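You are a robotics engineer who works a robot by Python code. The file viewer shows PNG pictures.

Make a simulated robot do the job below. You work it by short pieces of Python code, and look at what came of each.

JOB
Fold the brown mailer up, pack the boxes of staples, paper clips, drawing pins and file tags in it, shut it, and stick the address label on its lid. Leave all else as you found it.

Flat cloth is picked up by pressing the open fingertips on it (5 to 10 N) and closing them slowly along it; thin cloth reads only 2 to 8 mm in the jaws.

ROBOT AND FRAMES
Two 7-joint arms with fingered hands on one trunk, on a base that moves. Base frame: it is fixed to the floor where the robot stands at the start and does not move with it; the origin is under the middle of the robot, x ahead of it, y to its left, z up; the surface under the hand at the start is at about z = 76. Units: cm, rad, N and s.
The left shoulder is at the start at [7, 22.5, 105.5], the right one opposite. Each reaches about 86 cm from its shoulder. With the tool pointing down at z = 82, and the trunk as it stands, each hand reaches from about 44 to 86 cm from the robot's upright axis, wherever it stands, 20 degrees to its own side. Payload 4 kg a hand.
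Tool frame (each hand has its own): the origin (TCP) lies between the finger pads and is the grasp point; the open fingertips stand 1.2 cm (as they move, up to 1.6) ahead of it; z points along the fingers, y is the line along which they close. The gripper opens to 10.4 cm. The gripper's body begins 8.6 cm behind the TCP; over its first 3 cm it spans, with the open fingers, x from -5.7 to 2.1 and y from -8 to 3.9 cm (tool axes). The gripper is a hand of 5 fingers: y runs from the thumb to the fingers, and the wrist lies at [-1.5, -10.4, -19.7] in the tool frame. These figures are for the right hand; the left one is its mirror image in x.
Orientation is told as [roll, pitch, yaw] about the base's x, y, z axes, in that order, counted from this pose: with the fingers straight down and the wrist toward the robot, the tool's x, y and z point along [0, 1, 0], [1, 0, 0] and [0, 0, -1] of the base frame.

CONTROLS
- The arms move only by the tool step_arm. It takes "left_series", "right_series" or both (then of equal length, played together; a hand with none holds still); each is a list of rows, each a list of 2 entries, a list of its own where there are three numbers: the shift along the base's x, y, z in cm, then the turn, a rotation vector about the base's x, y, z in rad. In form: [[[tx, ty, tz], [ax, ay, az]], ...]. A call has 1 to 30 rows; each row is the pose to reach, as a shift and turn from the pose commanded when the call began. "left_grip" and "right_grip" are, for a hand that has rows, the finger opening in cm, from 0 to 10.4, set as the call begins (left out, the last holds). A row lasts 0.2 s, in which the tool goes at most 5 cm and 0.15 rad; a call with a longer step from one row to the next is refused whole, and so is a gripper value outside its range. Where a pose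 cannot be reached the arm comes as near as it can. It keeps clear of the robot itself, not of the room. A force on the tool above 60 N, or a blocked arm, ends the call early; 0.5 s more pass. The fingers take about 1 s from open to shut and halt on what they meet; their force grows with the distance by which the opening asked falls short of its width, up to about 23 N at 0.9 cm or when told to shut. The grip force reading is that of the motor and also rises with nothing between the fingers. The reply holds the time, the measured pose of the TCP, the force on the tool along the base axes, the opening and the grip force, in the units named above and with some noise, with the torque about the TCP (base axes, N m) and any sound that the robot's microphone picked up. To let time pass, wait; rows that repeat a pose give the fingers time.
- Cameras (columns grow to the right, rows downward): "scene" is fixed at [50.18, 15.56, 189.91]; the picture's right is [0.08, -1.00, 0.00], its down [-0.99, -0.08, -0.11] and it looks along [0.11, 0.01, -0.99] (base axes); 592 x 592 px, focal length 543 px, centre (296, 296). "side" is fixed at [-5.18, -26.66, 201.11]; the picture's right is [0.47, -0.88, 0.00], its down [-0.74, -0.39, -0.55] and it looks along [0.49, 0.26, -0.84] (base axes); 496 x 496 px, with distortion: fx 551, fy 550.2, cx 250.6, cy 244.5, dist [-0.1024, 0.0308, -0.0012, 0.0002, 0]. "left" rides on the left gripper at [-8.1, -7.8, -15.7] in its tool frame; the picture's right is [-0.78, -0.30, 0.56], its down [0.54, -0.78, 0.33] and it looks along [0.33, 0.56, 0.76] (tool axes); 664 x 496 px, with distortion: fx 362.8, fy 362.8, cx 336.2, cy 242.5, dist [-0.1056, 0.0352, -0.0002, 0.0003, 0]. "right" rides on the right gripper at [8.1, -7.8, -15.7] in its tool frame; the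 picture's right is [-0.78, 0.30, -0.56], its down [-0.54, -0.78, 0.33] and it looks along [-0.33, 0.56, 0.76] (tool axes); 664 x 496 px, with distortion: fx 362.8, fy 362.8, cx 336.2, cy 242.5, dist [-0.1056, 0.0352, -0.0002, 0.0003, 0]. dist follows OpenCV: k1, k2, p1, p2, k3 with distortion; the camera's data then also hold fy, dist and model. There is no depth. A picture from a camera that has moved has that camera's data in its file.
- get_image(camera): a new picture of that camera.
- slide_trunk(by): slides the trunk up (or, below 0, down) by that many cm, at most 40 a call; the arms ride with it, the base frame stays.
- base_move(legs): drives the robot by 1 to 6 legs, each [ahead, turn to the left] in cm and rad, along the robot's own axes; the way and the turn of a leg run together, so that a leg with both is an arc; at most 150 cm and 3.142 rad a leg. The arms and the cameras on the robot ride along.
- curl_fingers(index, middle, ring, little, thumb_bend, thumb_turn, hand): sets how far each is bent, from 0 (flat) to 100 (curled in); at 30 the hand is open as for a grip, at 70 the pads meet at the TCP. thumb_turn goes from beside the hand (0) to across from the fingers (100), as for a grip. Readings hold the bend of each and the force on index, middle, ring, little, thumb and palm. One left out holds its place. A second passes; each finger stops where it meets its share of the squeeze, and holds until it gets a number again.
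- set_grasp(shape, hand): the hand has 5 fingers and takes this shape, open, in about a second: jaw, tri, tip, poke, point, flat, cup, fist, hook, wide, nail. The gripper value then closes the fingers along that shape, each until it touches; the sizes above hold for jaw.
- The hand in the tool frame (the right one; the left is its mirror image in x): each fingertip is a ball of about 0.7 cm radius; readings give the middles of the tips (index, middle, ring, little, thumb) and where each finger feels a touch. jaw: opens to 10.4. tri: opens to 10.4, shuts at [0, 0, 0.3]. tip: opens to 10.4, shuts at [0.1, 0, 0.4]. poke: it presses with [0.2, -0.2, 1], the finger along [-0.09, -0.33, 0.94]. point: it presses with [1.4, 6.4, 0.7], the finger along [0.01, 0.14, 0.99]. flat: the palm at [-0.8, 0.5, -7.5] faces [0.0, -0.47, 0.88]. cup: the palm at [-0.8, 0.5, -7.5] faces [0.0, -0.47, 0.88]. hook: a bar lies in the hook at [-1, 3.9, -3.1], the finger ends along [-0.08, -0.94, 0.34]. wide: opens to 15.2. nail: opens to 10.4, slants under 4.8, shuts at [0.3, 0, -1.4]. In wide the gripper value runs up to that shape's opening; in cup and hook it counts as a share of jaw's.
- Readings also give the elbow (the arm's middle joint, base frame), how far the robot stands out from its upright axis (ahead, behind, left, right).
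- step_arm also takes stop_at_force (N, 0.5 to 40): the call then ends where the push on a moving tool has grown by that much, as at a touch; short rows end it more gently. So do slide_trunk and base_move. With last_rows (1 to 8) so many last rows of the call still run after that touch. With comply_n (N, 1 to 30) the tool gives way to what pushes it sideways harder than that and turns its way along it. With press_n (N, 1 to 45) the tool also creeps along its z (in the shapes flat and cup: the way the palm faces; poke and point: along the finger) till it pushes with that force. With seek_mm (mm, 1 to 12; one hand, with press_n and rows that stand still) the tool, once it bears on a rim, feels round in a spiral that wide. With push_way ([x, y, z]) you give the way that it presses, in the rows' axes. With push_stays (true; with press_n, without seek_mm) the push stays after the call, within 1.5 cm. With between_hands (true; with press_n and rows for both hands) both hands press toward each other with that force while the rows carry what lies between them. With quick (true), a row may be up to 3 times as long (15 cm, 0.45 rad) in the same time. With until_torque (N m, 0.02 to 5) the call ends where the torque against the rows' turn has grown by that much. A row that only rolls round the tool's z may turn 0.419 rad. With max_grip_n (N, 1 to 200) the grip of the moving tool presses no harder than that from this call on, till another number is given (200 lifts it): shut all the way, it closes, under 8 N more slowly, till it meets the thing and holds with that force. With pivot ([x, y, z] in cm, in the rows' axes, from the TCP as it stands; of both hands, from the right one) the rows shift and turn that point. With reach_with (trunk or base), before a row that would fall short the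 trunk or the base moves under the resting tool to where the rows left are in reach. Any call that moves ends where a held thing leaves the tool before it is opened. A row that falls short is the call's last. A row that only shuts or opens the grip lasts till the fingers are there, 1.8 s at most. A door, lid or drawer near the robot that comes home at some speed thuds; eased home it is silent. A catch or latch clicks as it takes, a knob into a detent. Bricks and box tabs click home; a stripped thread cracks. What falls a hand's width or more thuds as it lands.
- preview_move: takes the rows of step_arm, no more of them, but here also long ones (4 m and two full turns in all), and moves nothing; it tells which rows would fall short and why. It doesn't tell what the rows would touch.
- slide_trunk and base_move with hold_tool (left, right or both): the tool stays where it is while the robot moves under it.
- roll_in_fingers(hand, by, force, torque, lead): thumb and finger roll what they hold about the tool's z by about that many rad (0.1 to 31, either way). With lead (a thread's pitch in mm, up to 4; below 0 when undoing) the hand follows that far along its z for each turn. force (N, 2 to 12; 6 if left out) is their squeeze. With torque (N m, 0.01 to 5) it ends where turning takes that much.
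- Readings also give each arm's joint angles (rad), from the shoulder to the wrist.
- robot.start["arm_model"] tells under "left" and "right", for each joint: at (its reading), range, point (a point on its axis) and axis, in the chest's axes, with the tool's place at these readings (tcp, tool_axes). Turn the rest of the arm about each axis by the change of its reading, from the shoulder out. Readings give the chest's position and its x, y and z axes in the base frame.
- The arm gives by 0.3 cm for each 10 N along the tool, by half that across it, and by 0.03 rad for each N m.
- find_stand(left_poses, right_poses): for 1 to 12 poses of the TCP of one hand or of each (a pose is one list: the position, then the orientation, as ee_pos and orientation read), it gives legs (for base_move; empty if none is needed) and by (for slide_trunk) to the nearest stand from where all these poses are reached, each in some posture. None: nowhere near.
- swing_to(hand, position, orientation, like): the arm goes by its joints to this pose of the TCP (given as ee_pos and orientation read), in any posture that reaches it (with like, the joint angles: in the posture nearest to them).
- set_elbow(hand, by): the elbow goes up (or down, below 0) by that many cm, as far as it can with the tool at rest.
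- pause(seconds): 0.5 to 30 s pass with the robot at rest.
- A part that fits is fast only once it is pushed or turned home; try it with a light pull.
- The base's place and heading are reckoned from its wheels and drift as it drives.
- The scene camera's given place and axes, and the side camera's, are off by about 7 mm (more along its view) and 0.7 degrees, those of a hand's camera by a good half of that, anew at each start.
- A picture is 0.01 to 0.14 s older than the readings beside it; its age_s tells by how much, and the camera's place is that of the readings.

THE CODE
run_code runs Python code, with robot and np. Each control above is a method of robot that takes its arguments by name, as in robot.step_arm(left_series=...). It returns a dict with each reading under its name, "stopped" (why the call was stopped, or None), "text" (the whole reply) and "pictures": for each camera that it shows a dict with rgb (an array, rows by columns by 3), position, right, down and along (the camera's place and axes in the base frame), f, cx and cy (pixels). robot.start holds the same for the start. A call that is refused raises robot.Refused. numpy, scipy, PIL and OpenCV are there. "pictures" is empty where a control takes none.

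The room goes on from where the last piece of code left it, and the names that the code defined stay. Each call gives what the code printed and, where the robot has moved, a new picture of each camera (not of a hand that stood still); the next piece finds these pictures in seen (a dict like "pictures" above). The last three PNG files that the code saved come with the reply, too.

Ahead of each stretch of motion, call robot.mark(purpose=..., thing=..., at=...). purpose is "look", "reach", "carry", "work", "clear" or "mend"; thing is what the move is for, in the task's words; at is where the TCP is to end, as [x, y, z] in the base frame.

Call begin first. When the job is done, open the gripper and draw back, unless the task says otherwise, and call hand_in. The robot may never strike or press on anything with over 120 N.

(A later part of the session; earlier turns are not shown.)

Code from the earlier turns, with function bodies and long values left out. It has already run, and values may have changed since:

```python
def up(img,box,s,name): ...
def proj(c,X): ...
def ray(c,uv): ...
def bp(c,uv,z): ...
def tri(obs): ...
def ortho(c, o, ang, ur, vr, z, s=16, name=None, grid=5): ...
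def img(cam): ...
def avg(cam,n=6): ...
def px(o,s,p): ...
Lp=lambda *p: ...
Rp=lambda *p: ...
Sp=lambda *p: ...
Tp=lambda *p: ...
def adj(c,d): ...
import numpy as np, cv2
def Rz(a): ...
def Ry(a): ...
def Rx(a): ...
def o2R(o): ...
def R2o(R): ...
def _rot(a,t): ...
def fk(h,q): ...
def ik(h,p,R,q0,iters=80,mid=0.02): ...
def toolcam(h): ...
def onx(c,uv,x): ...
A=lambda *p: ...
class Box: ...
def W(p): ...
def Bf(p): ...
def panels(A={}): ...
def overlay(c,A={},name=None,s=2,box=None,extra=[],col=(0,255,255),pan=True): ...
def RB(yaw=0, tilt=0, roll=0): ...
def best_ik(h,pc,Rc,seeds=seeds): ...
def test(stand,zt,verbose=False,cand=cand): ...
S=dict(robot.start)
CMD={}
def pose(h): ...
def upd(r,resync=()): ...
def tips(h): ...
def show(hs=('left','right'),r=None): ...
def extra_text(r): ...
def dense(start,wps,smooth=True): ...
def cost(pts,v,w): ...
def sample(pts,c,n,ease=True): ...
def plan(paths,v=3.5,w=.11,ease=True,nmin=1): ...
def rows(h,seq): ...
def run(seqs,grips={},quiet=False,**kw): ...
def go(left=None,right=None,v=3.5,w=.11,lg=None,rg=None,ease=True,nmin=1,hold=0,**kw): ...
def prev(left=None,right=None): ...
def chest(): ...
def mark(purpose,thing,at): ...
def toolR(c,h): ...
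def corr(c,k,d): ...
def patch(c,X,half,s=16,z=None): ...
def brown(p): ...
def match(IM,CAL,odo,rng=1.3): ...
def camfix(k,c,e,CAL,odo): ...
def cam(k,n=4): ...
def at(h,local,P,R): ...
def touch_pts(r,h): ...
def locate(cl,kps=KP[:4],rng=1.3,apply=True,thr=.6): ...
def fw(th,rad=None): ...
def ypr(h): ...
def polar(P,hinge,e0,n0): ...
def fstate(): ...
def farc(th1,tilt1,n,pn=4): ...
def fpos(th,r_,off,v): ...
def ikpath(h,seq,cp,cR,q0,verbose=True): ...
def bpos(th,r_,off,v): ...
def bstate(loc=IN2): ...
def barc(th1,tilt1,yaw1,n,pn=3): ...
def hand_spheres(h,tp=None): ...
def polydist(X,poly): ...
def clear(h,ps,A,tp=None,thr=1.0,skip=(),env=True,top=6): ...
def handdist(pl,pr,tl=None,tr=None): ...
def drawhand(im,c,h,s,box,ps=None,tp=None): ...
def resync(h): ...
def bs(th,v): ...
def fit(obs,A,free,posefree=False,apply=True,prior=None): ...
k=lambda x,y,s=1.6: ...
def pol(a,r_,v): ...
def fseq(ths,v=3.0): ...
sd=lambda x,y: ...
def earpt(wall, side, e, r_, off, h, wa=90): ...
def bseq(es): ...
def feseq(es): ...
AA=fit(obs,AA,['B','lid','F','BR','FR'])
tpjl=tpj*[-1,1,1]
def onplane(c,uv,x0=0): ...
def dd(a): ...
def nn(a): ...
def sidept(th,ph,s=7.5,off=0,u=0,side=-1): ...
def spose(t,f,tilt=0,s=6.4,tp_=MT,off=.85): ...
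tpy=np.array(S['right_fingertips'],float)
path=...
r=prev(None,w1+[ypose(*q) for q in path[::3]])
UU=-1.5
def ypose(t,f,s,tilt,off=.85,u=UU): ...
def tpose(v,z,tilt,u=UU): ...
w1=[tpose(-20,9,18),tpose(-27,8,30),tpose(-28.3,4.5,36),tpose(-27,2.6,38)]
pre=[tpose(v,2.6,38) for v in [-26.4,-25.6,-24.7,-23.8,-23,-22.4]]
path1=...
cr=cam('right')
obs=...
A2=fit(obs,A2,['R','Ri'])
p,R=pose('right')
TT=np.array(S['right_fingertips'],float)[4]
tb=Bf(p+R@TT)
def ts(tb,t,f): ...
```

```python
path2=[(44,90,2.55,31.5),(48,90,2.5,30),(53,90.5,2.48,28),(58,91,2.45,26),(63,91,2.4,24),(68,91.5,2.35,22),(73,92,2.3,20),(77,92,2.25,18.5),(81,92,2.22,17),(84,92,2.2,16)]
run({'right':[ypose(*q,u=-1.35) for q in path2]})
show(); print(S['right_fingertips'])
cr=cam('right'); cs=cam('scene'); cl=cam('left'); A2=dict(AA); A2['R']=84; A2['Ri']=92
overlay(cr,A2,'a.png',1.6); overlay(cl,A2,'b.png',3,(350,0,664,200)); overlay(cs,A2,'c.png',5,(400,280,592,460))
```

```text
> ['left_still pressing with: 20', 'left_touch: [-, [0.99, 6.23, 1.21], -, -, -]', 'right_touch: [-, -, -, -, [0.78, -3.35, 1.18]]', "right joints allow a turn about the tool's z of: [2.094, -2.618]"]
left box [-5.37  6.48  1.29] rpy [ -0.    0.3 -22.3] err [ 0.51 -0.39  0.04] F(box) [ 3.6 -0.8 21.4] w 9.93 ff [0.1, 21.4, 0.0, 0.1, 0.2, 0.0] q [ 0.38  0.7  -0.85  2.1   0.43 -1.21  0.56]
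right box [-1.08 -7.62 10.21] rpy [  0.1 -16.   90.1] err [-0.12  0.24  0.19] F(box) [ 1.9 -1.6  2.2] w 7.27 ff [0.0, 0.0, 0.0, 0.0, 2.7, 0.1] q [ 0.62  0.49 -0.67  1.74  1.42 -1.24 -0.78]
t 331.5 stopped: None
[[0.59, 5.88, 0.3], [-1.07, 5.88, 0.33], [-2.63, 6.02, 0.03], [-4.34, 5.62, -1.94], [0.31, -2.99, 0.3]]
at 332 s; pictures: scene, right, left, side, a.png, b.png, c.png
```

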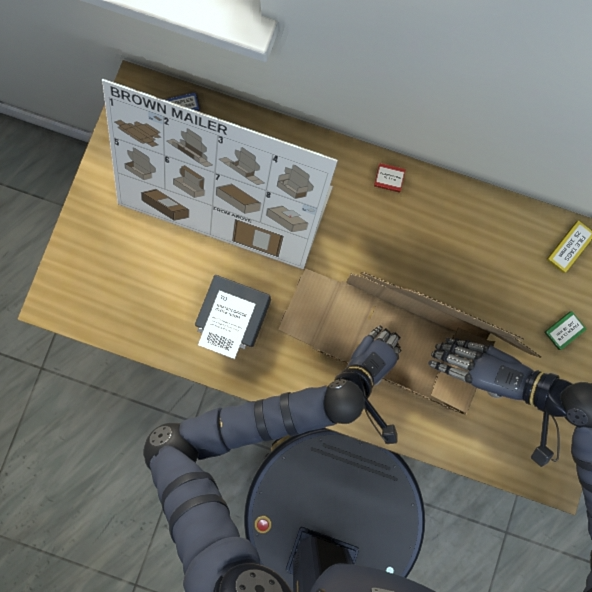

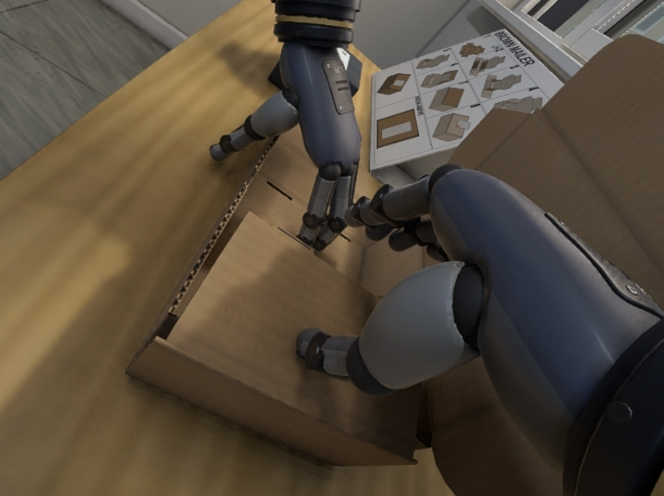

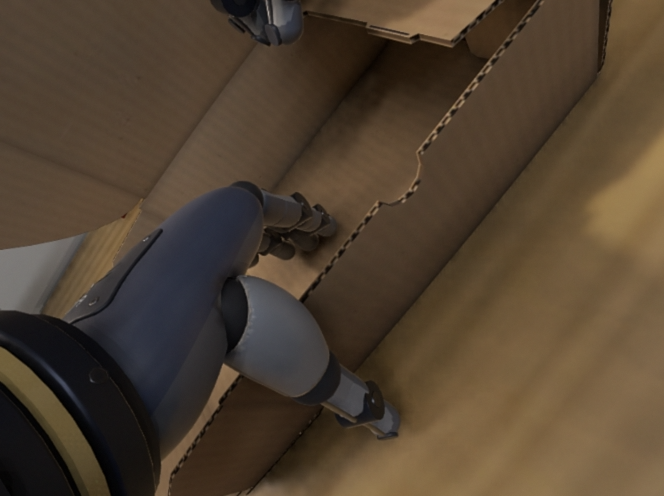

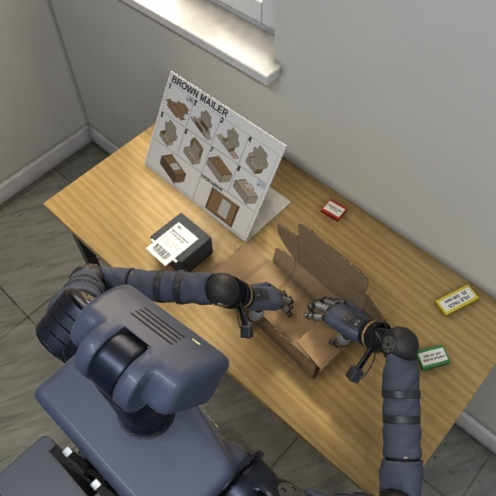

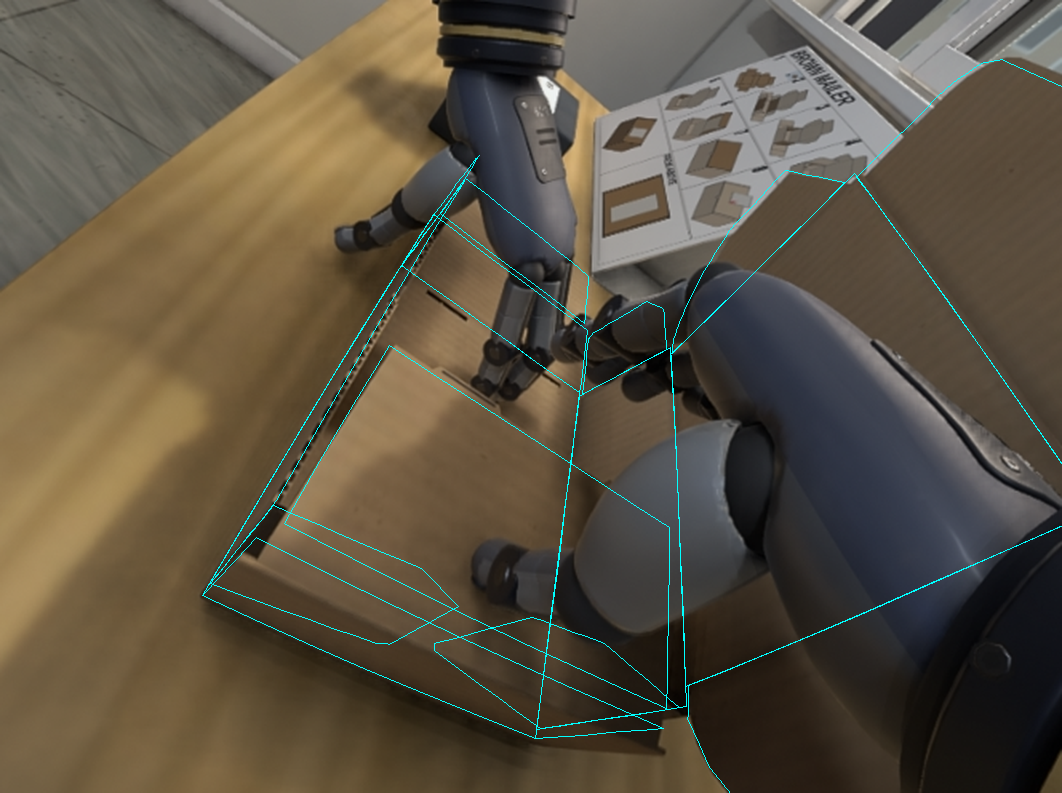

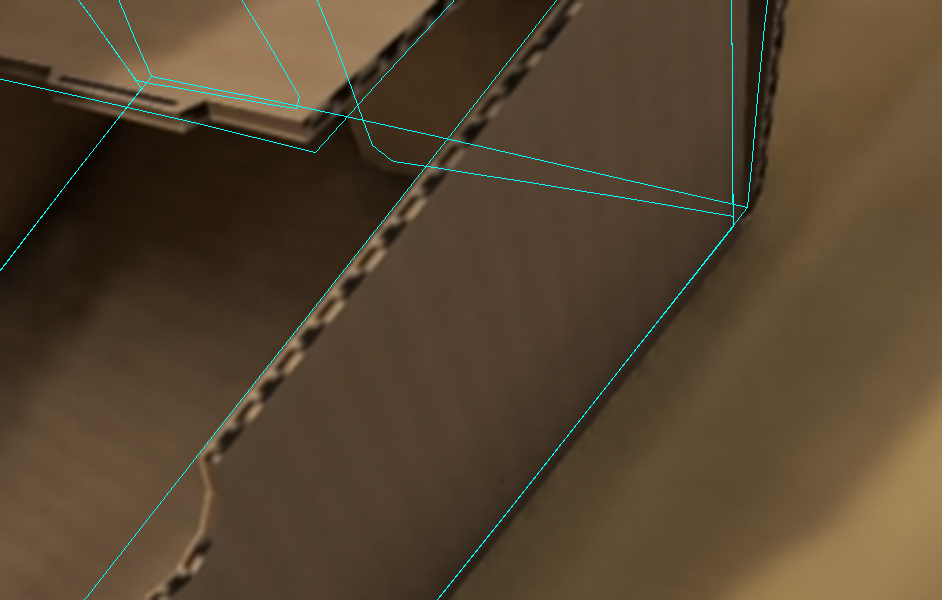

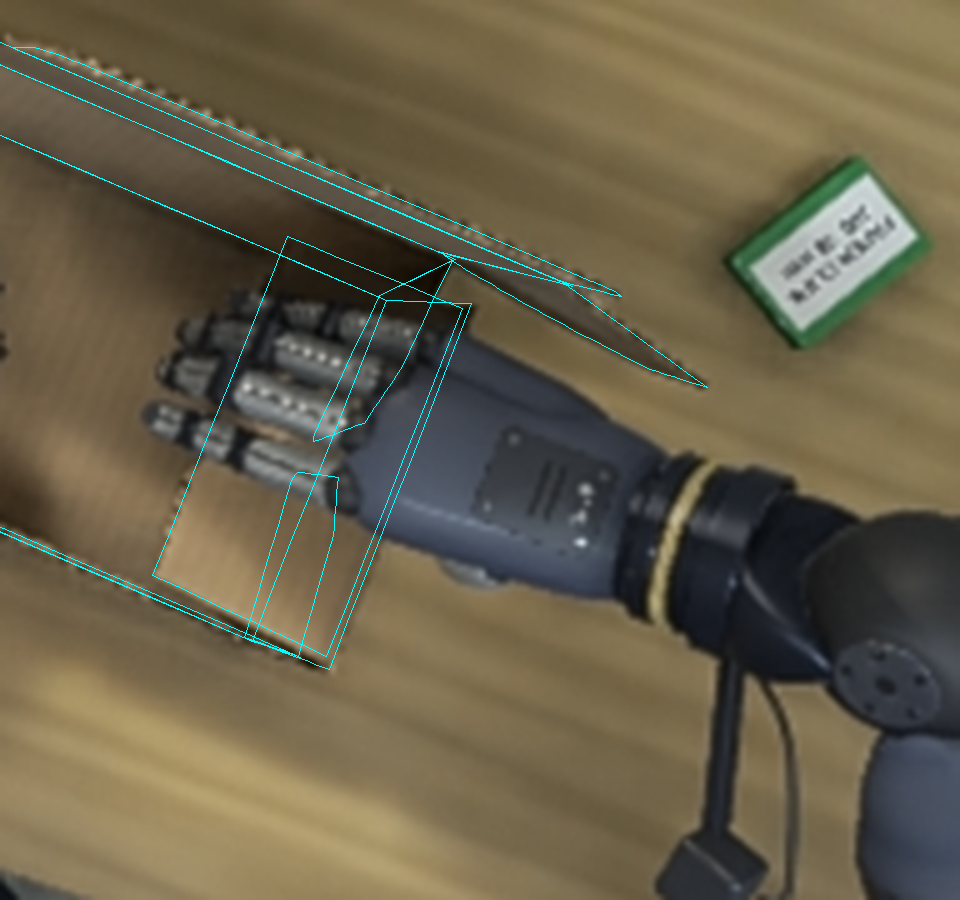

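```python
TT=np.array([0.35,-2.8,0.3])
run({'right':[ypose(*q,u=-1.35) for q in [(84,92,2.2,15.5),(86.5,93,2.2,15),(88.5,93.5,2.2,14.5),(90,94,2.2,14)]]})
show(); print(S['right_fingertips'])
cr=cam('right'); A2=dict(AA); A2['R']=89; A2['Ri']=94; overlay(cr,A2,'a.png',1.6)
r=robot.pause(seconds=15); upd(r); show()
back=[(88,92,2.2,16),(84,88,2.25,19),(79,83,2.3,23),(73,76,2.35,28),(67,69,2.4,33),(61,62,2.45,38),(56,55,2.5,42),(52,50,2.5,46),(48,45,2.5,49),(45,42,2.5,50)]
r=prev(None,[ypose(*q,u=-1.5) for q in back]); assert 'every row' in r['text']
run({'right':[ypose(*q,u=-1.5) for q in back]})
show(); print(S['right_fingertips'])
cr=cam('right'); cs=cam('scene'); cd=cam('side'); A2=dict(AA); A2['R']=50; A2['Ri']=48
overlay(cr,A2,'b.png',1.6); overlay(cs,A2,'c.png',5,(400,280,592,460))
```

```text
> ['left_still pressing with: 20', 'left_touch: [-, [0.98, 6.28, 1.07], -, -, [-0.63, -2.56, -6.37]]', 'right_touch: [-, -, -, -, [0.91, -2.77, 1.25]]', "right joints allow a turn about the tool's z of: [2.094, -2.618]"]
left box [-5.41  6.6   1.15] rpy [ -0.1   0.3 -22.3] err [ 0.47 -0.26 -0.1 ] F(box) [ 5.  -1.4 20. ] w 10.13 ff [0.1, 18.8, 0.0, 0.0, 1.2, 0.1] q [ 0.38  0.7  -0.85  2.1   0.43 -1.21  0.56]
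right box [-1.08 -6.23  9.85] rpy [ -0.1 -13.8  89.8] err [-0.08  0.06  0.11] F(box) [ 0.2 -1.7  3.5] w 6.73 ff [0.0, 0.1, 0.0, 0.0, 3.1, 0.1] q [ 0.65  0.45 -0.71  1.73  1.36 -1.24 -0.73]
t 333.4 stopped: None
[[0.59, 5.88, 0.3], [-1.07, 5.88, 0.33], [-2.63, 6.02, 0.03], [-4.34, 5.62, -1.94], [0.52, -2.49, 0.3]]
left box [-5.42  6.61  1.17] rpy [ -0.1   0.3 -22.3] err [ 0.46 -0.26 -0.08] F(box) [ 3.5 -1.6 20. ] w 9.89 ff [0.0, 19.7, 0.1, 0.1, 0.3, 0.0] q [ 0.38  0.7  -0.85  2.1   0.43 -1.21  0.56]
right box [-1.07 -6.18  9.87] rpy [  0. -14.  90.] err [-0.07  0.11  0.13] F(box) [-0.5 -0.4  3.2] w 6.95 ff [0.0, 0.0, 0.1, 0.0, 2.6, 0.0] q [ 0.65  0.45 -0.71  1.73  1.36 -1.24 -0.73]
t 348.4 stopped: None
preview: every row is in reach
right fingertips at the last pose, as now bent (base frame): [[46.9, -21.7, 91.3], [48.6, -22.1, 91.3], [50.0, -22.8, 91.7], [51.0, -25.0, 92.6], [45.3, -27.0, 84.9]]
  > ['left_still pressing with: 20', 'left_touch: [-, [1.0, 6.24, 1.07], -, -, [-0.64, -2.23, -6.33]]', "right joints allow a turn about the tool's z of: [1.047, -1.92]"]
left box [-5.4   6.59  1.15] rpy [ -0.1   0.3 -22.3] err [ 0.48 -0.27 -0.1 ] F(box) [ 3.6 -1.5 19.8] w 9.9 ff [0.0, 19.3, 0.1, 0.0, 0.7, 0.0] q [ 0.38  0.7  -0.85  2.1   0.43 -1.21  0.56]
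right box [ -1.26 -16.92  10.9 ] rpy [ -0.3 -50.2  90.2] err [-0.11 -0.08  0.13] F(box) [ 0.3 -0.1  0.2] w 6.88 ff [0.0, 0.0, 0.0, 0.0, 0.0, 0.0] q [ 0.28  0.53 -0.25  1.53  2.06 -1.32 -1.44]
t 350.9 stopped: None
[[0.59, 5.88, 0.3], [-1.07, 5.88, 0.33], [-2.63, 6.02, 0.03], [-4.34, 5.62, -1.94], [0.47, -2.62, 0.27]]
at 351 s; pictures: scene, right, side, a.png, b.png, c.png
```

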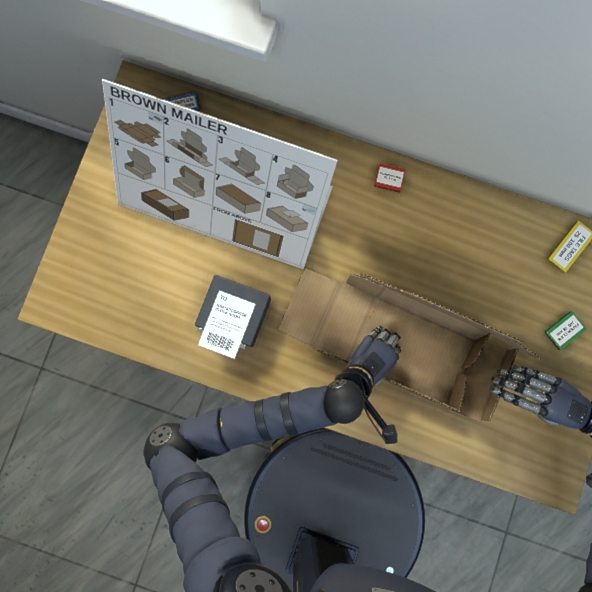

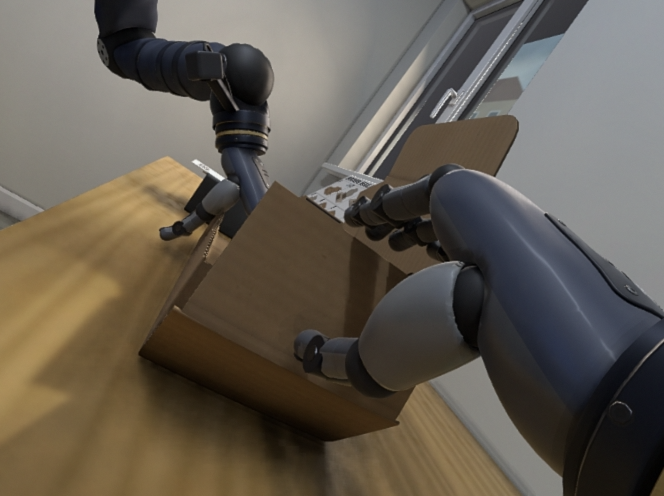

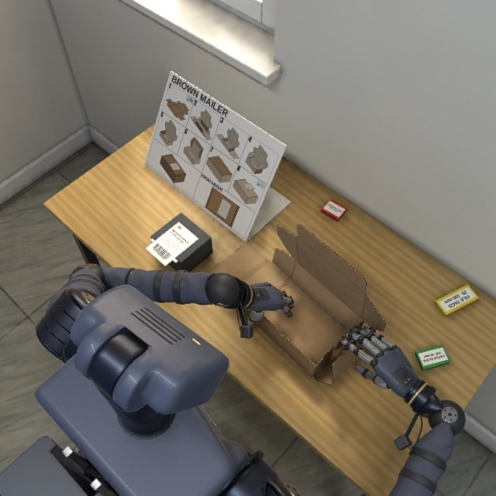

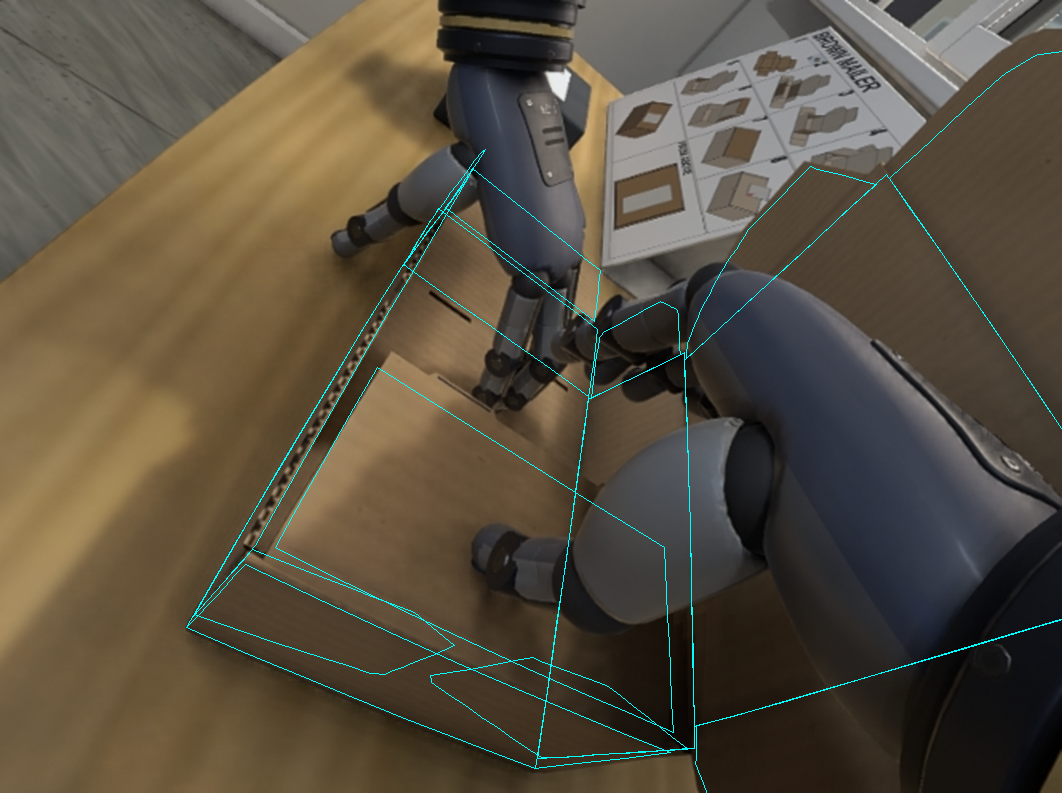

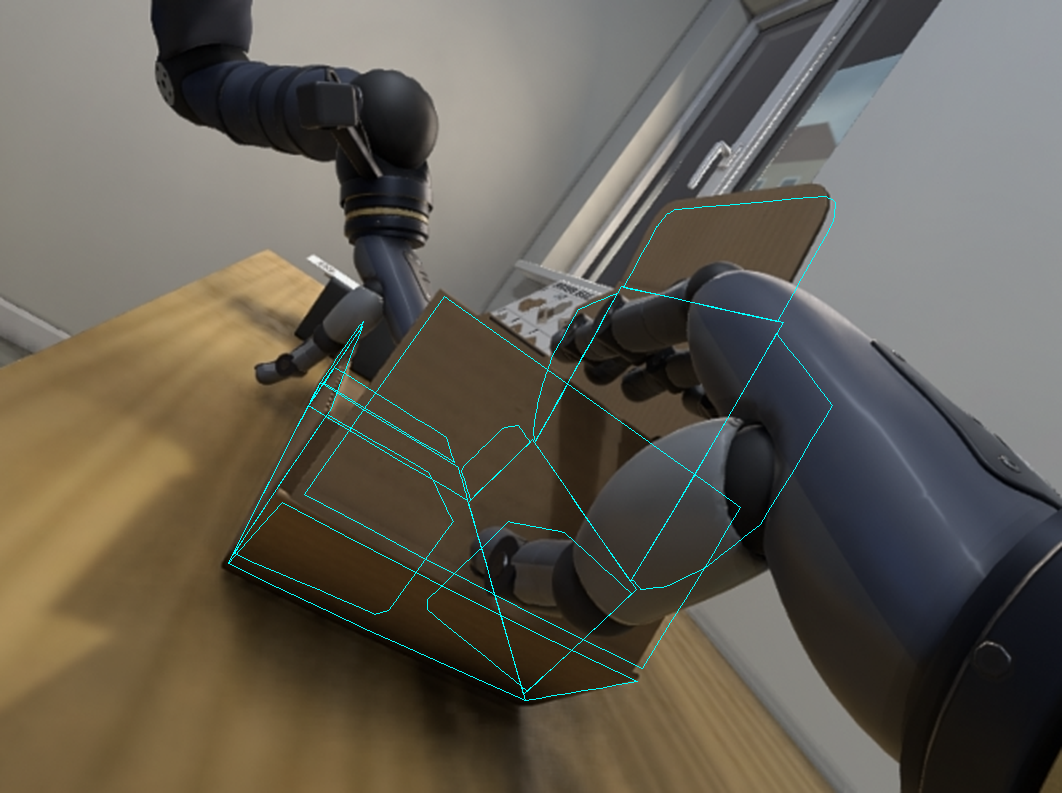

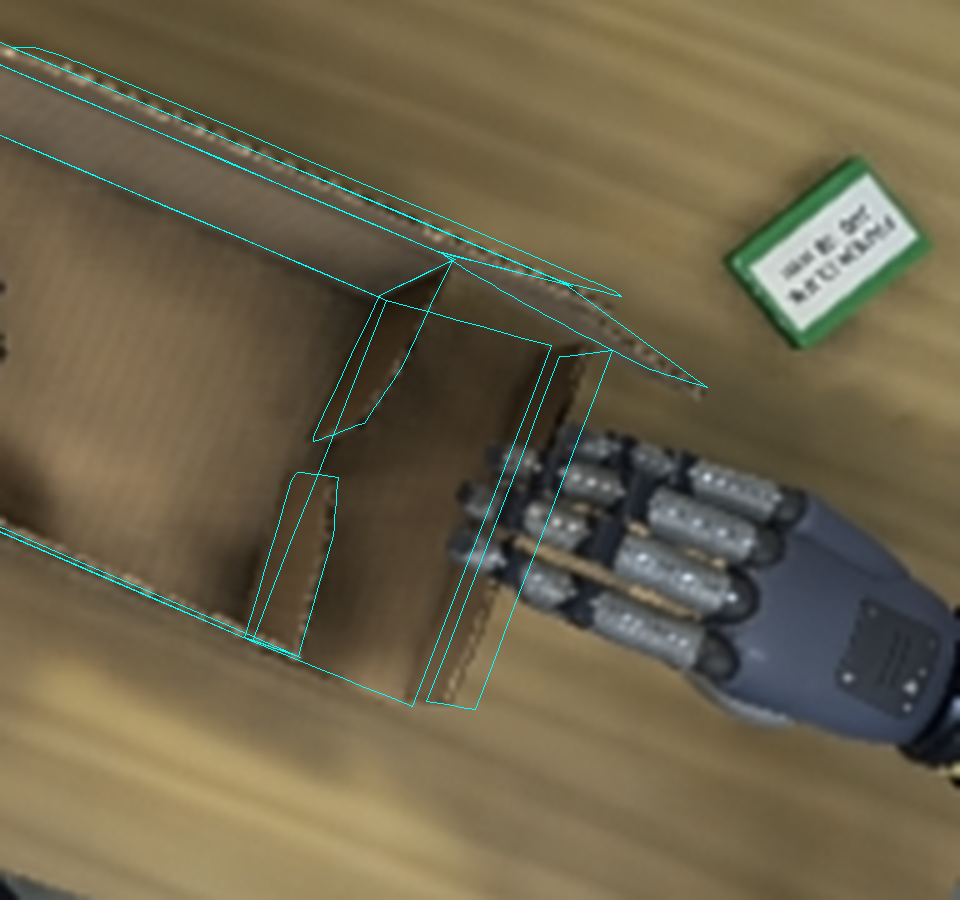

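```python
obs=[(cr,k(277,491),'R',3),(cr,k(442,290),'Ri',3),(cr,k(640,676),'R',2),(cs,(400+445/5,280+700/5),'Ri',3),(cs,(400+500/5,280+590/5),'Ri',(2,3)),(cs,(400+230/5,280+143/5),'tk',(3,4)),(cs,(400+700/5,280+397/5),'fR',5),(cr,k(826,189),'tk',2)]
AA=fit(obs,A2,['R','Ri','B']); AA['F']=88
r=robot.curl_fingers(thumb_bend=31,hand='right'); upd(r); print(S['right_fingertips'])
tpy=np.array(S['right_fingertips'],float); TT=tpy[4].copy()
def outpt(th,rho,off,u,side=-1):
    q=np.array([-11.7,-.1])+rho*dd(th)+off*nn(th); return np.array([u,-side*q[0],q[1]])
def opose(th,tilt,rho=5.9,off=.85,u=-1.5): return at('right',TT,W(outpt(th,rho,off,u)),RB(90,tilt,0))
seq=[tpose(-19.8,5.3,50),tpose(-18.6,4.6,50.5),tpose(-17.4,4.1,51)]+[opose(t,np.interp(t,[50,90],[51.5,55])) for t in [48,52,57,63,69,75,80,84,87,89]]
for t,sq in zip([53,53,53,53,53,57,63,69,75,80,84,87,89],seq):
    A3=dict(AA); A3['R']=t; print(t,end=' '); clear('right',[sq],A3,tp=tpy,thr=0.8)
r=prev(None,seq); assert 'every row' in r['text']
run({'right':seq})
show(); print(S['right_fingertips'])
cr=cam('right'); cs=cam('scene'); A2=dict(AA); A2['R']=89
overlay(cr,A2,'b.png',1.6); overlay(cs,A2,'c.png',5,(400,280,592,460))
```

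```text
{'R': 52.0, 'Ri': 51.2, 'B': 80.8} pose  res(mm) [ 3.   1.2  0.5  0.8 -0.8 -0.5  2.5 -0.2 -1.9  1.6  0.9  0.5  0.9  2.7]
[[0.59, 5.88, 0.3], [-1.07, 5.88, 0.33], [-2.63, 6.02, 0.03], [-4.34, 5.62, -1.94], [0.25, -4.52, 0.45]]
53 right [(-0.5, 'indextip', 'Ri', '@0'), (-0.4, 'middletip', 'Ri', '@0'), (-0.4, 'ringtip', 'Ri', '@0'), (-0.2, 'index', 'Ri', '@0'), (-0.1, 'littletip', 'Ri', '@0'), (-0.0, 'middle', 'Ri', '@0'), (0.1, 'ring', 'Ri', '@0')]
53 right [(-0.6, 'littletip', 'Ri', '@0'), (-0.3, 'index', 'Ri', '@0'), (-0.3, 'ring', 'Ri', '@0'), (-0.2, 'middle', 'Ri', '@0'), (-0.1, 'ringtip', 'Ri', '@0'), (0.0, 'indextip', 'Ri', '@0'), (0.1, 'middletip', 'Ri', '@0'), (0.3, 'little', 'Ri', '@0')]
53 right [(-0.3, 'little', 'Ri', '@0'), (-0.3, 'littletip', 'Ri', '@0'), (-0.2, 'ring', 'Ri', '@0'), (-0.1, 'index', 'Ri', '@0'), (0.2, 'middle', 'Ri', '@0')]
53 right [(-0.4, 'little', 'Ri', '@0'), (-0.3, 'index', 'Ri', '@0'), (-0.3, 'ring', 'Ri', '@0'), (-0.1, 'middle', 'Ri', '@0'), (0.5, 'littletip', 'Ri', '@0'), (0.5, 'thumbtip', 'R', '@0')]
53 right [(-0.2, 'little', 'Ri', '@0'), (-0.0, 'index', 'Ri', '@0'), (0.0, 'ring', 'Ri', '@0'), (0.1, 'thumbtip', 'R', '@0'), (0.2, 'middle', 'Ri', '@0'), (0.7, 'thumb', 'R', '@0')]
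57 right [(-0.1, 'little', 'Ri', '@0'), (0.0, 'thumbtip', 'R', '@0'), (0.1, 'index', 'Ri', '@0'), (0.1, 'ring', 'Ri', '@0'), (0.3, 'littletip', 'Ri', '@0'), (0.4, 'middle', 'Ri', '@0'), (0.7, 'thumb', 'R', '@0')]
63 right [(-0.2, 'littletip', 'Ri', '@0'), (0.0, 'index', 'Ri', '@0'), (0.0, 'ring', 'Ri', '@0'), (-0.0, 'thumbtip', 'R', '@0'), (0.1, 'little', 'Ri', '@0'), (0.3, 'middle', 'Ri', '@0'), (0.5, 'ringtip', 'Ri', '@0'), (0.6, 'indextip', 'Ri', '@0'), (0.7, 'middletip', 'Ri', '@0')]
69 right [(-0.5, 'littletip', 'Ri', '@0'), (-0.2, 'index', 'Ri', '@0'), (-0.2, 'indextip', 'Ri', '@0'), (-0.2, 'ring', 'Ri', '@0'), (-0.2, 'ringtip', 'Ri', '@0'), (-0.1, 'middle', 'Ri', '@0'), (-0.1, 'middletip', 'Ri', '@0'), (-0.0, 'thumbtip', 'R', '@0')]
75 right [(-0.3, 'indextip', 'Ri', '@0'), (-0.3, 'ringtip', 'Ri', '@0'), (-0.2, 'middletip', 'Ri', '@0'), (-0.0, 'thumbtip', 'R', '@0'), (0.3, 'index', 'Ri', '@0'), (0.3, 'littletip', 'Ri', '@0'), (0.4, 'middle', 'Ri', '@0'), (0.5, 'ring', 'Ri', '@0')]
80 right [(-0.5, 'indextip', 'Ri', '@0'), (-0.4, 'middletip', 'Ri', '@0'), (-0.3, 'ringtip', 'Ri', '@0'), (-0.0, 'thumbtip', 'R', '@0')]
84 right [(-0.2, 'middletip', 'Ri', '@0'), (-0.1, 'indextip', 'Ri', '@0'), (-0.0, 'thumbtip', 'R', '@0'), (0.2, 'ringtip', 'Ri', '@0')]
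87 right [(-0.0, 'thumbtip', 'R', '@0'), (0.4, 'indextip', 'Ri', '@0'), (0.4, 'middletip', 'Ri', '@0'), (0.7, 'ringtip', 'Ri', '@0')]
89 right [(-0.0, 'thumbtip', 'R', '@0'), (0.8, 'indextip', 'Ri', '@0'), (0.8, 'middletip', 'Ri', '@0')]
preview: every row is in reach
right fingertips at the last pose, as now bent (base frame): [[48.8, -15.9, 90.6], [50.4, -16.3, 90.6], [51.9, -17.1, 91.0], [52.8, -19.3, 91.7], [47.3, -21.5, 82.1]]
  > ['left_still pressing with: 20', 'left_touch: [-, [1.02, 6.15, 1.04], -, -, [-0.63, -2.22, -6.34]]', 'right_touch: [[0.81, 3.57, -3.73], -, -, [-4.52, 3.83, -3.89], [0.0, -5.68, 0.38]]', "right joints allow a turn about the tool's z of: [0.873, -1.92]"]
left box [-5.45  6.62  1.17] rpy [  0.1   0.5 -22.2] err [ 0.43 -0.24 -0.08] F(box) [ 4.  -1.  20.9] w 9.87 ff [0.1, 19.7, 0.0, 0.0, 0.6, 0.0] q [ 0.38  0.7  -0.85  2.1   0.43 -1.21  0.56]
right box [ -1.12 -10.49   9.99] rpy [ -0.1 -54.4  89.8] err [ 0.13 -0.07  0.25] F(box) [-1.6 -3.8  3.8] w 10.49 ff [1.1, 0.0, 0.1, 1.5, 3.5, 0.0] q [ 0.29  0.4  -0.31  1.5   2.03 -1.24 -1.48]
t 355.1 stopped: None
[[0.59, 5.88, 0.3], [-1.07, 5.88, 0.33], [-2.63, 6.02, 0.03], [-4.27, 5.72, -1.96], [-0.04, -6.17, 0.13]]
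at 355 s; pictures: scene, right, side, b.png, c.png
```

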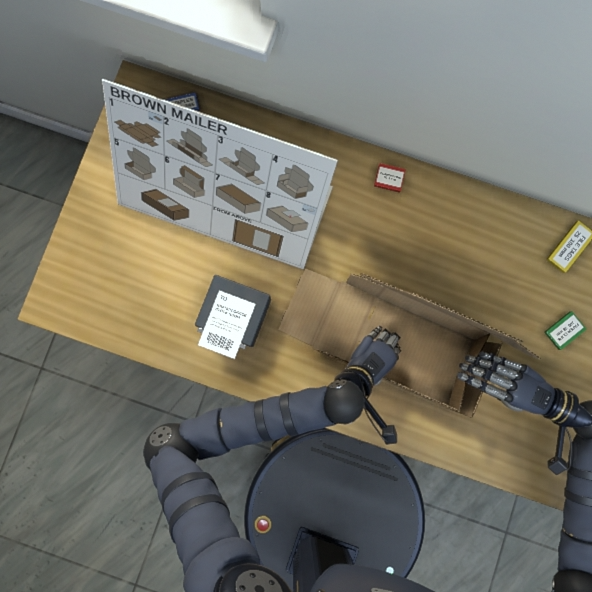

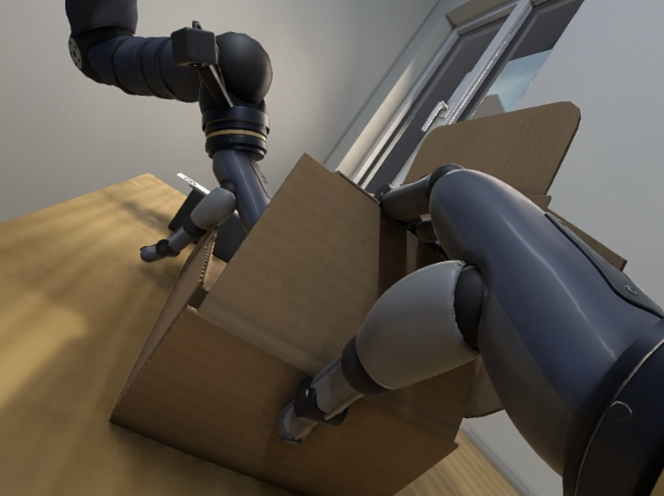

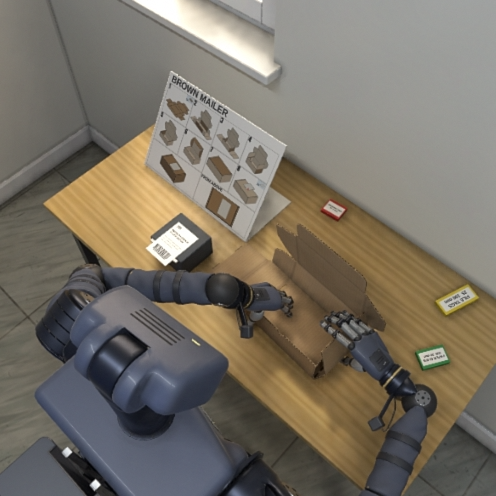

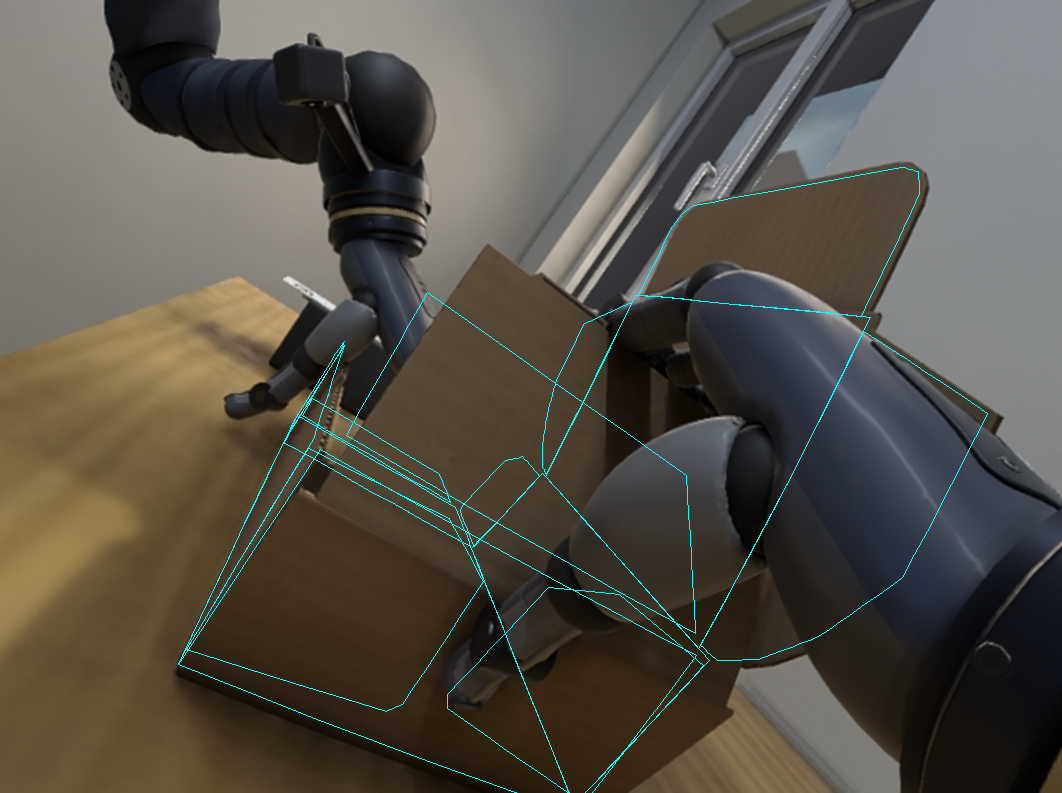

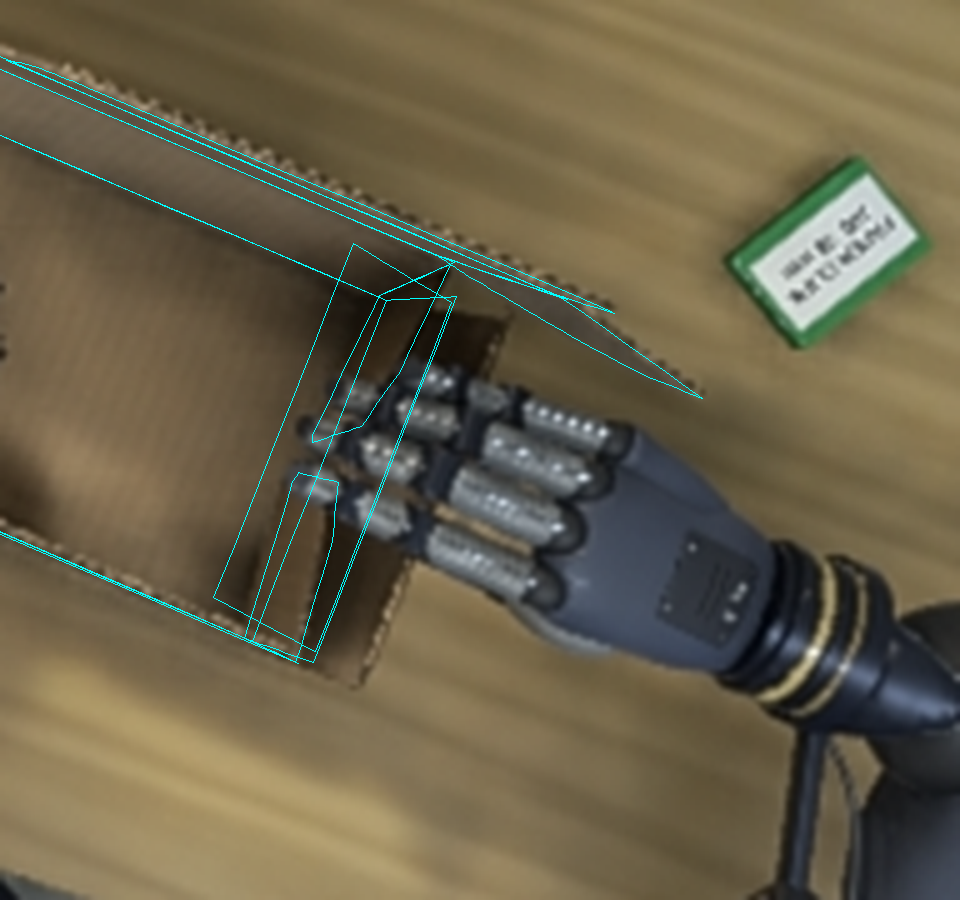

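```python
mark('mend','right side wall of the mailer',W([-1.2,-9.5,11.5]))
r=robot.curl_fingers(index=15,middle=15,ring=15,little=15,hand='right'); upd(r); show(); print(S['right_fingertips'],extra_text(r) if False else '')
TT=np.array([0.0,-6.1,0.15])
p,R=pose('right'); tb=Bf(p+R@TT); print(tb)
cr=cam('right'); up(cr['rgb'],(0,0,664,496),1.3,'a.png')
seq=[opose(t,55,rho,u=-1.3) for t,rho in [(77,5.4),(80,5.5),(83,5.6),(86,5.7),(88,5.75),(89.5,5.8)]]
print([np.round(Bf(p+R@TT),1) for p,R in seq])
mark('work','right side wall of the mailer',W([-1.2,-11.3,3]))
run({'right':seq})
show(); print(S['right_fingertips'],S['right_bend'])
cr=cam('right'); cs=cam('scene'); A2=dict(AA); A2['R']=89; A2['Ri']=48
overlay(cr,A2,'b.png',1.6); overlay(cs,A2,'c.png',5,(400,280,592,460))
```

```text
left box [-5.43  6.63  1.18] rpy [  0.1   0.5 -22.2] err [ 0.45 -0.24 -0.07] F(box) [ 2.9 -0.6 20. ] w 9.92 ff [0.1, 20.2, 0.1, 0.0, 0.6, 0.1] q [ 0.38  0.7  -0.84  2.1   0.43 -1.21  0.56]
right box [ -1.2  -10.41   9.86] rpy [  0.1 -54.5  89.8] err [0.05 0.01 0.12] F(box) [ 0.3 -1.6  1.6] w 10.62 ff [1.5, 0.1, 0.1, 0.5, 2.1, 0.1] q [ 0.29  0.4  -0.31  1.5   2.03 -1.24 -1.48]
t 356.0 stopped: None
[[0.78, 5.69, 0.42], [-1.14, 7.02, 0.01], [-2.94, 7.09, -0.42], [-4.53, 5.57, -1.88], [0.12, -6.55, -0.16]] 
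[ -1.20931215 -13.83242677   4.8074894 ]
[array([ -1.3, -13.7,   5. ]), array([ -1.3, -13.5,   5.2]), array([ -1.3, -13.2,   5.4]), array([ -1.3, -12.9,   5.5]), array([ -1.3, -12.8,   5.6]), array([ -1.3, -12.6,   5.7])]
  > ['left_still pressing with: 20', 'left_touch: [-, [1.08, 6.18, 1.18], -, -, [-0.57, -2.23, -6.26]]', 'right_touch: [-, -, -, -, [0.03, -6.02, 0.43]]', "right joints allow a turn about the tool's z of: [0.873, -2.094]", 'stopped in row 6 (right hand): the held thing left the tool; the commanded pose is now the measured one']
left box [-5.42  6.62  1.19] rpy [  0.1   0.5 -22.2] err [ 0.46 -0.24 -0.06] F(box) [ 2.9 -0.8 20.6] w 9.93 ff [0.0, 20.4, 0.0, 0.0, 0.4, 0.0] q [ 0.38  0.7  -0.84  2.1   0.43 -1.21  0.56]
right box [-1.25 -9.31 10.63] rpy [  0.2 -55.1  89.8] err [0. 0. 0.] F(box) [ 0.5 -1.8 -0.6] w 10.95 ff [0.0, 0.0, 0.0, 0.0, 1.1, 0.1] q [ 0.3   0.39 -0.32  1.52  2.02 -1.23 -1.45]
t 357.8 stopped: stopped in row 6 (right hand): the held thing left the tool; the commanded pose is now the measured one
[[0.66, 6.07, 0.21], [-1.08, 7.9, -0.16], [-2.97, 7.96, -0.9], [-4.55, 5.76, -1.96], [0.09, -6.4, -0.01]] [30.0, 18.0, 15.0, 29.0, 12.0, 97.0]
at 358 s; pictures: scene, right, side, a.png, b.png, c.png
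```

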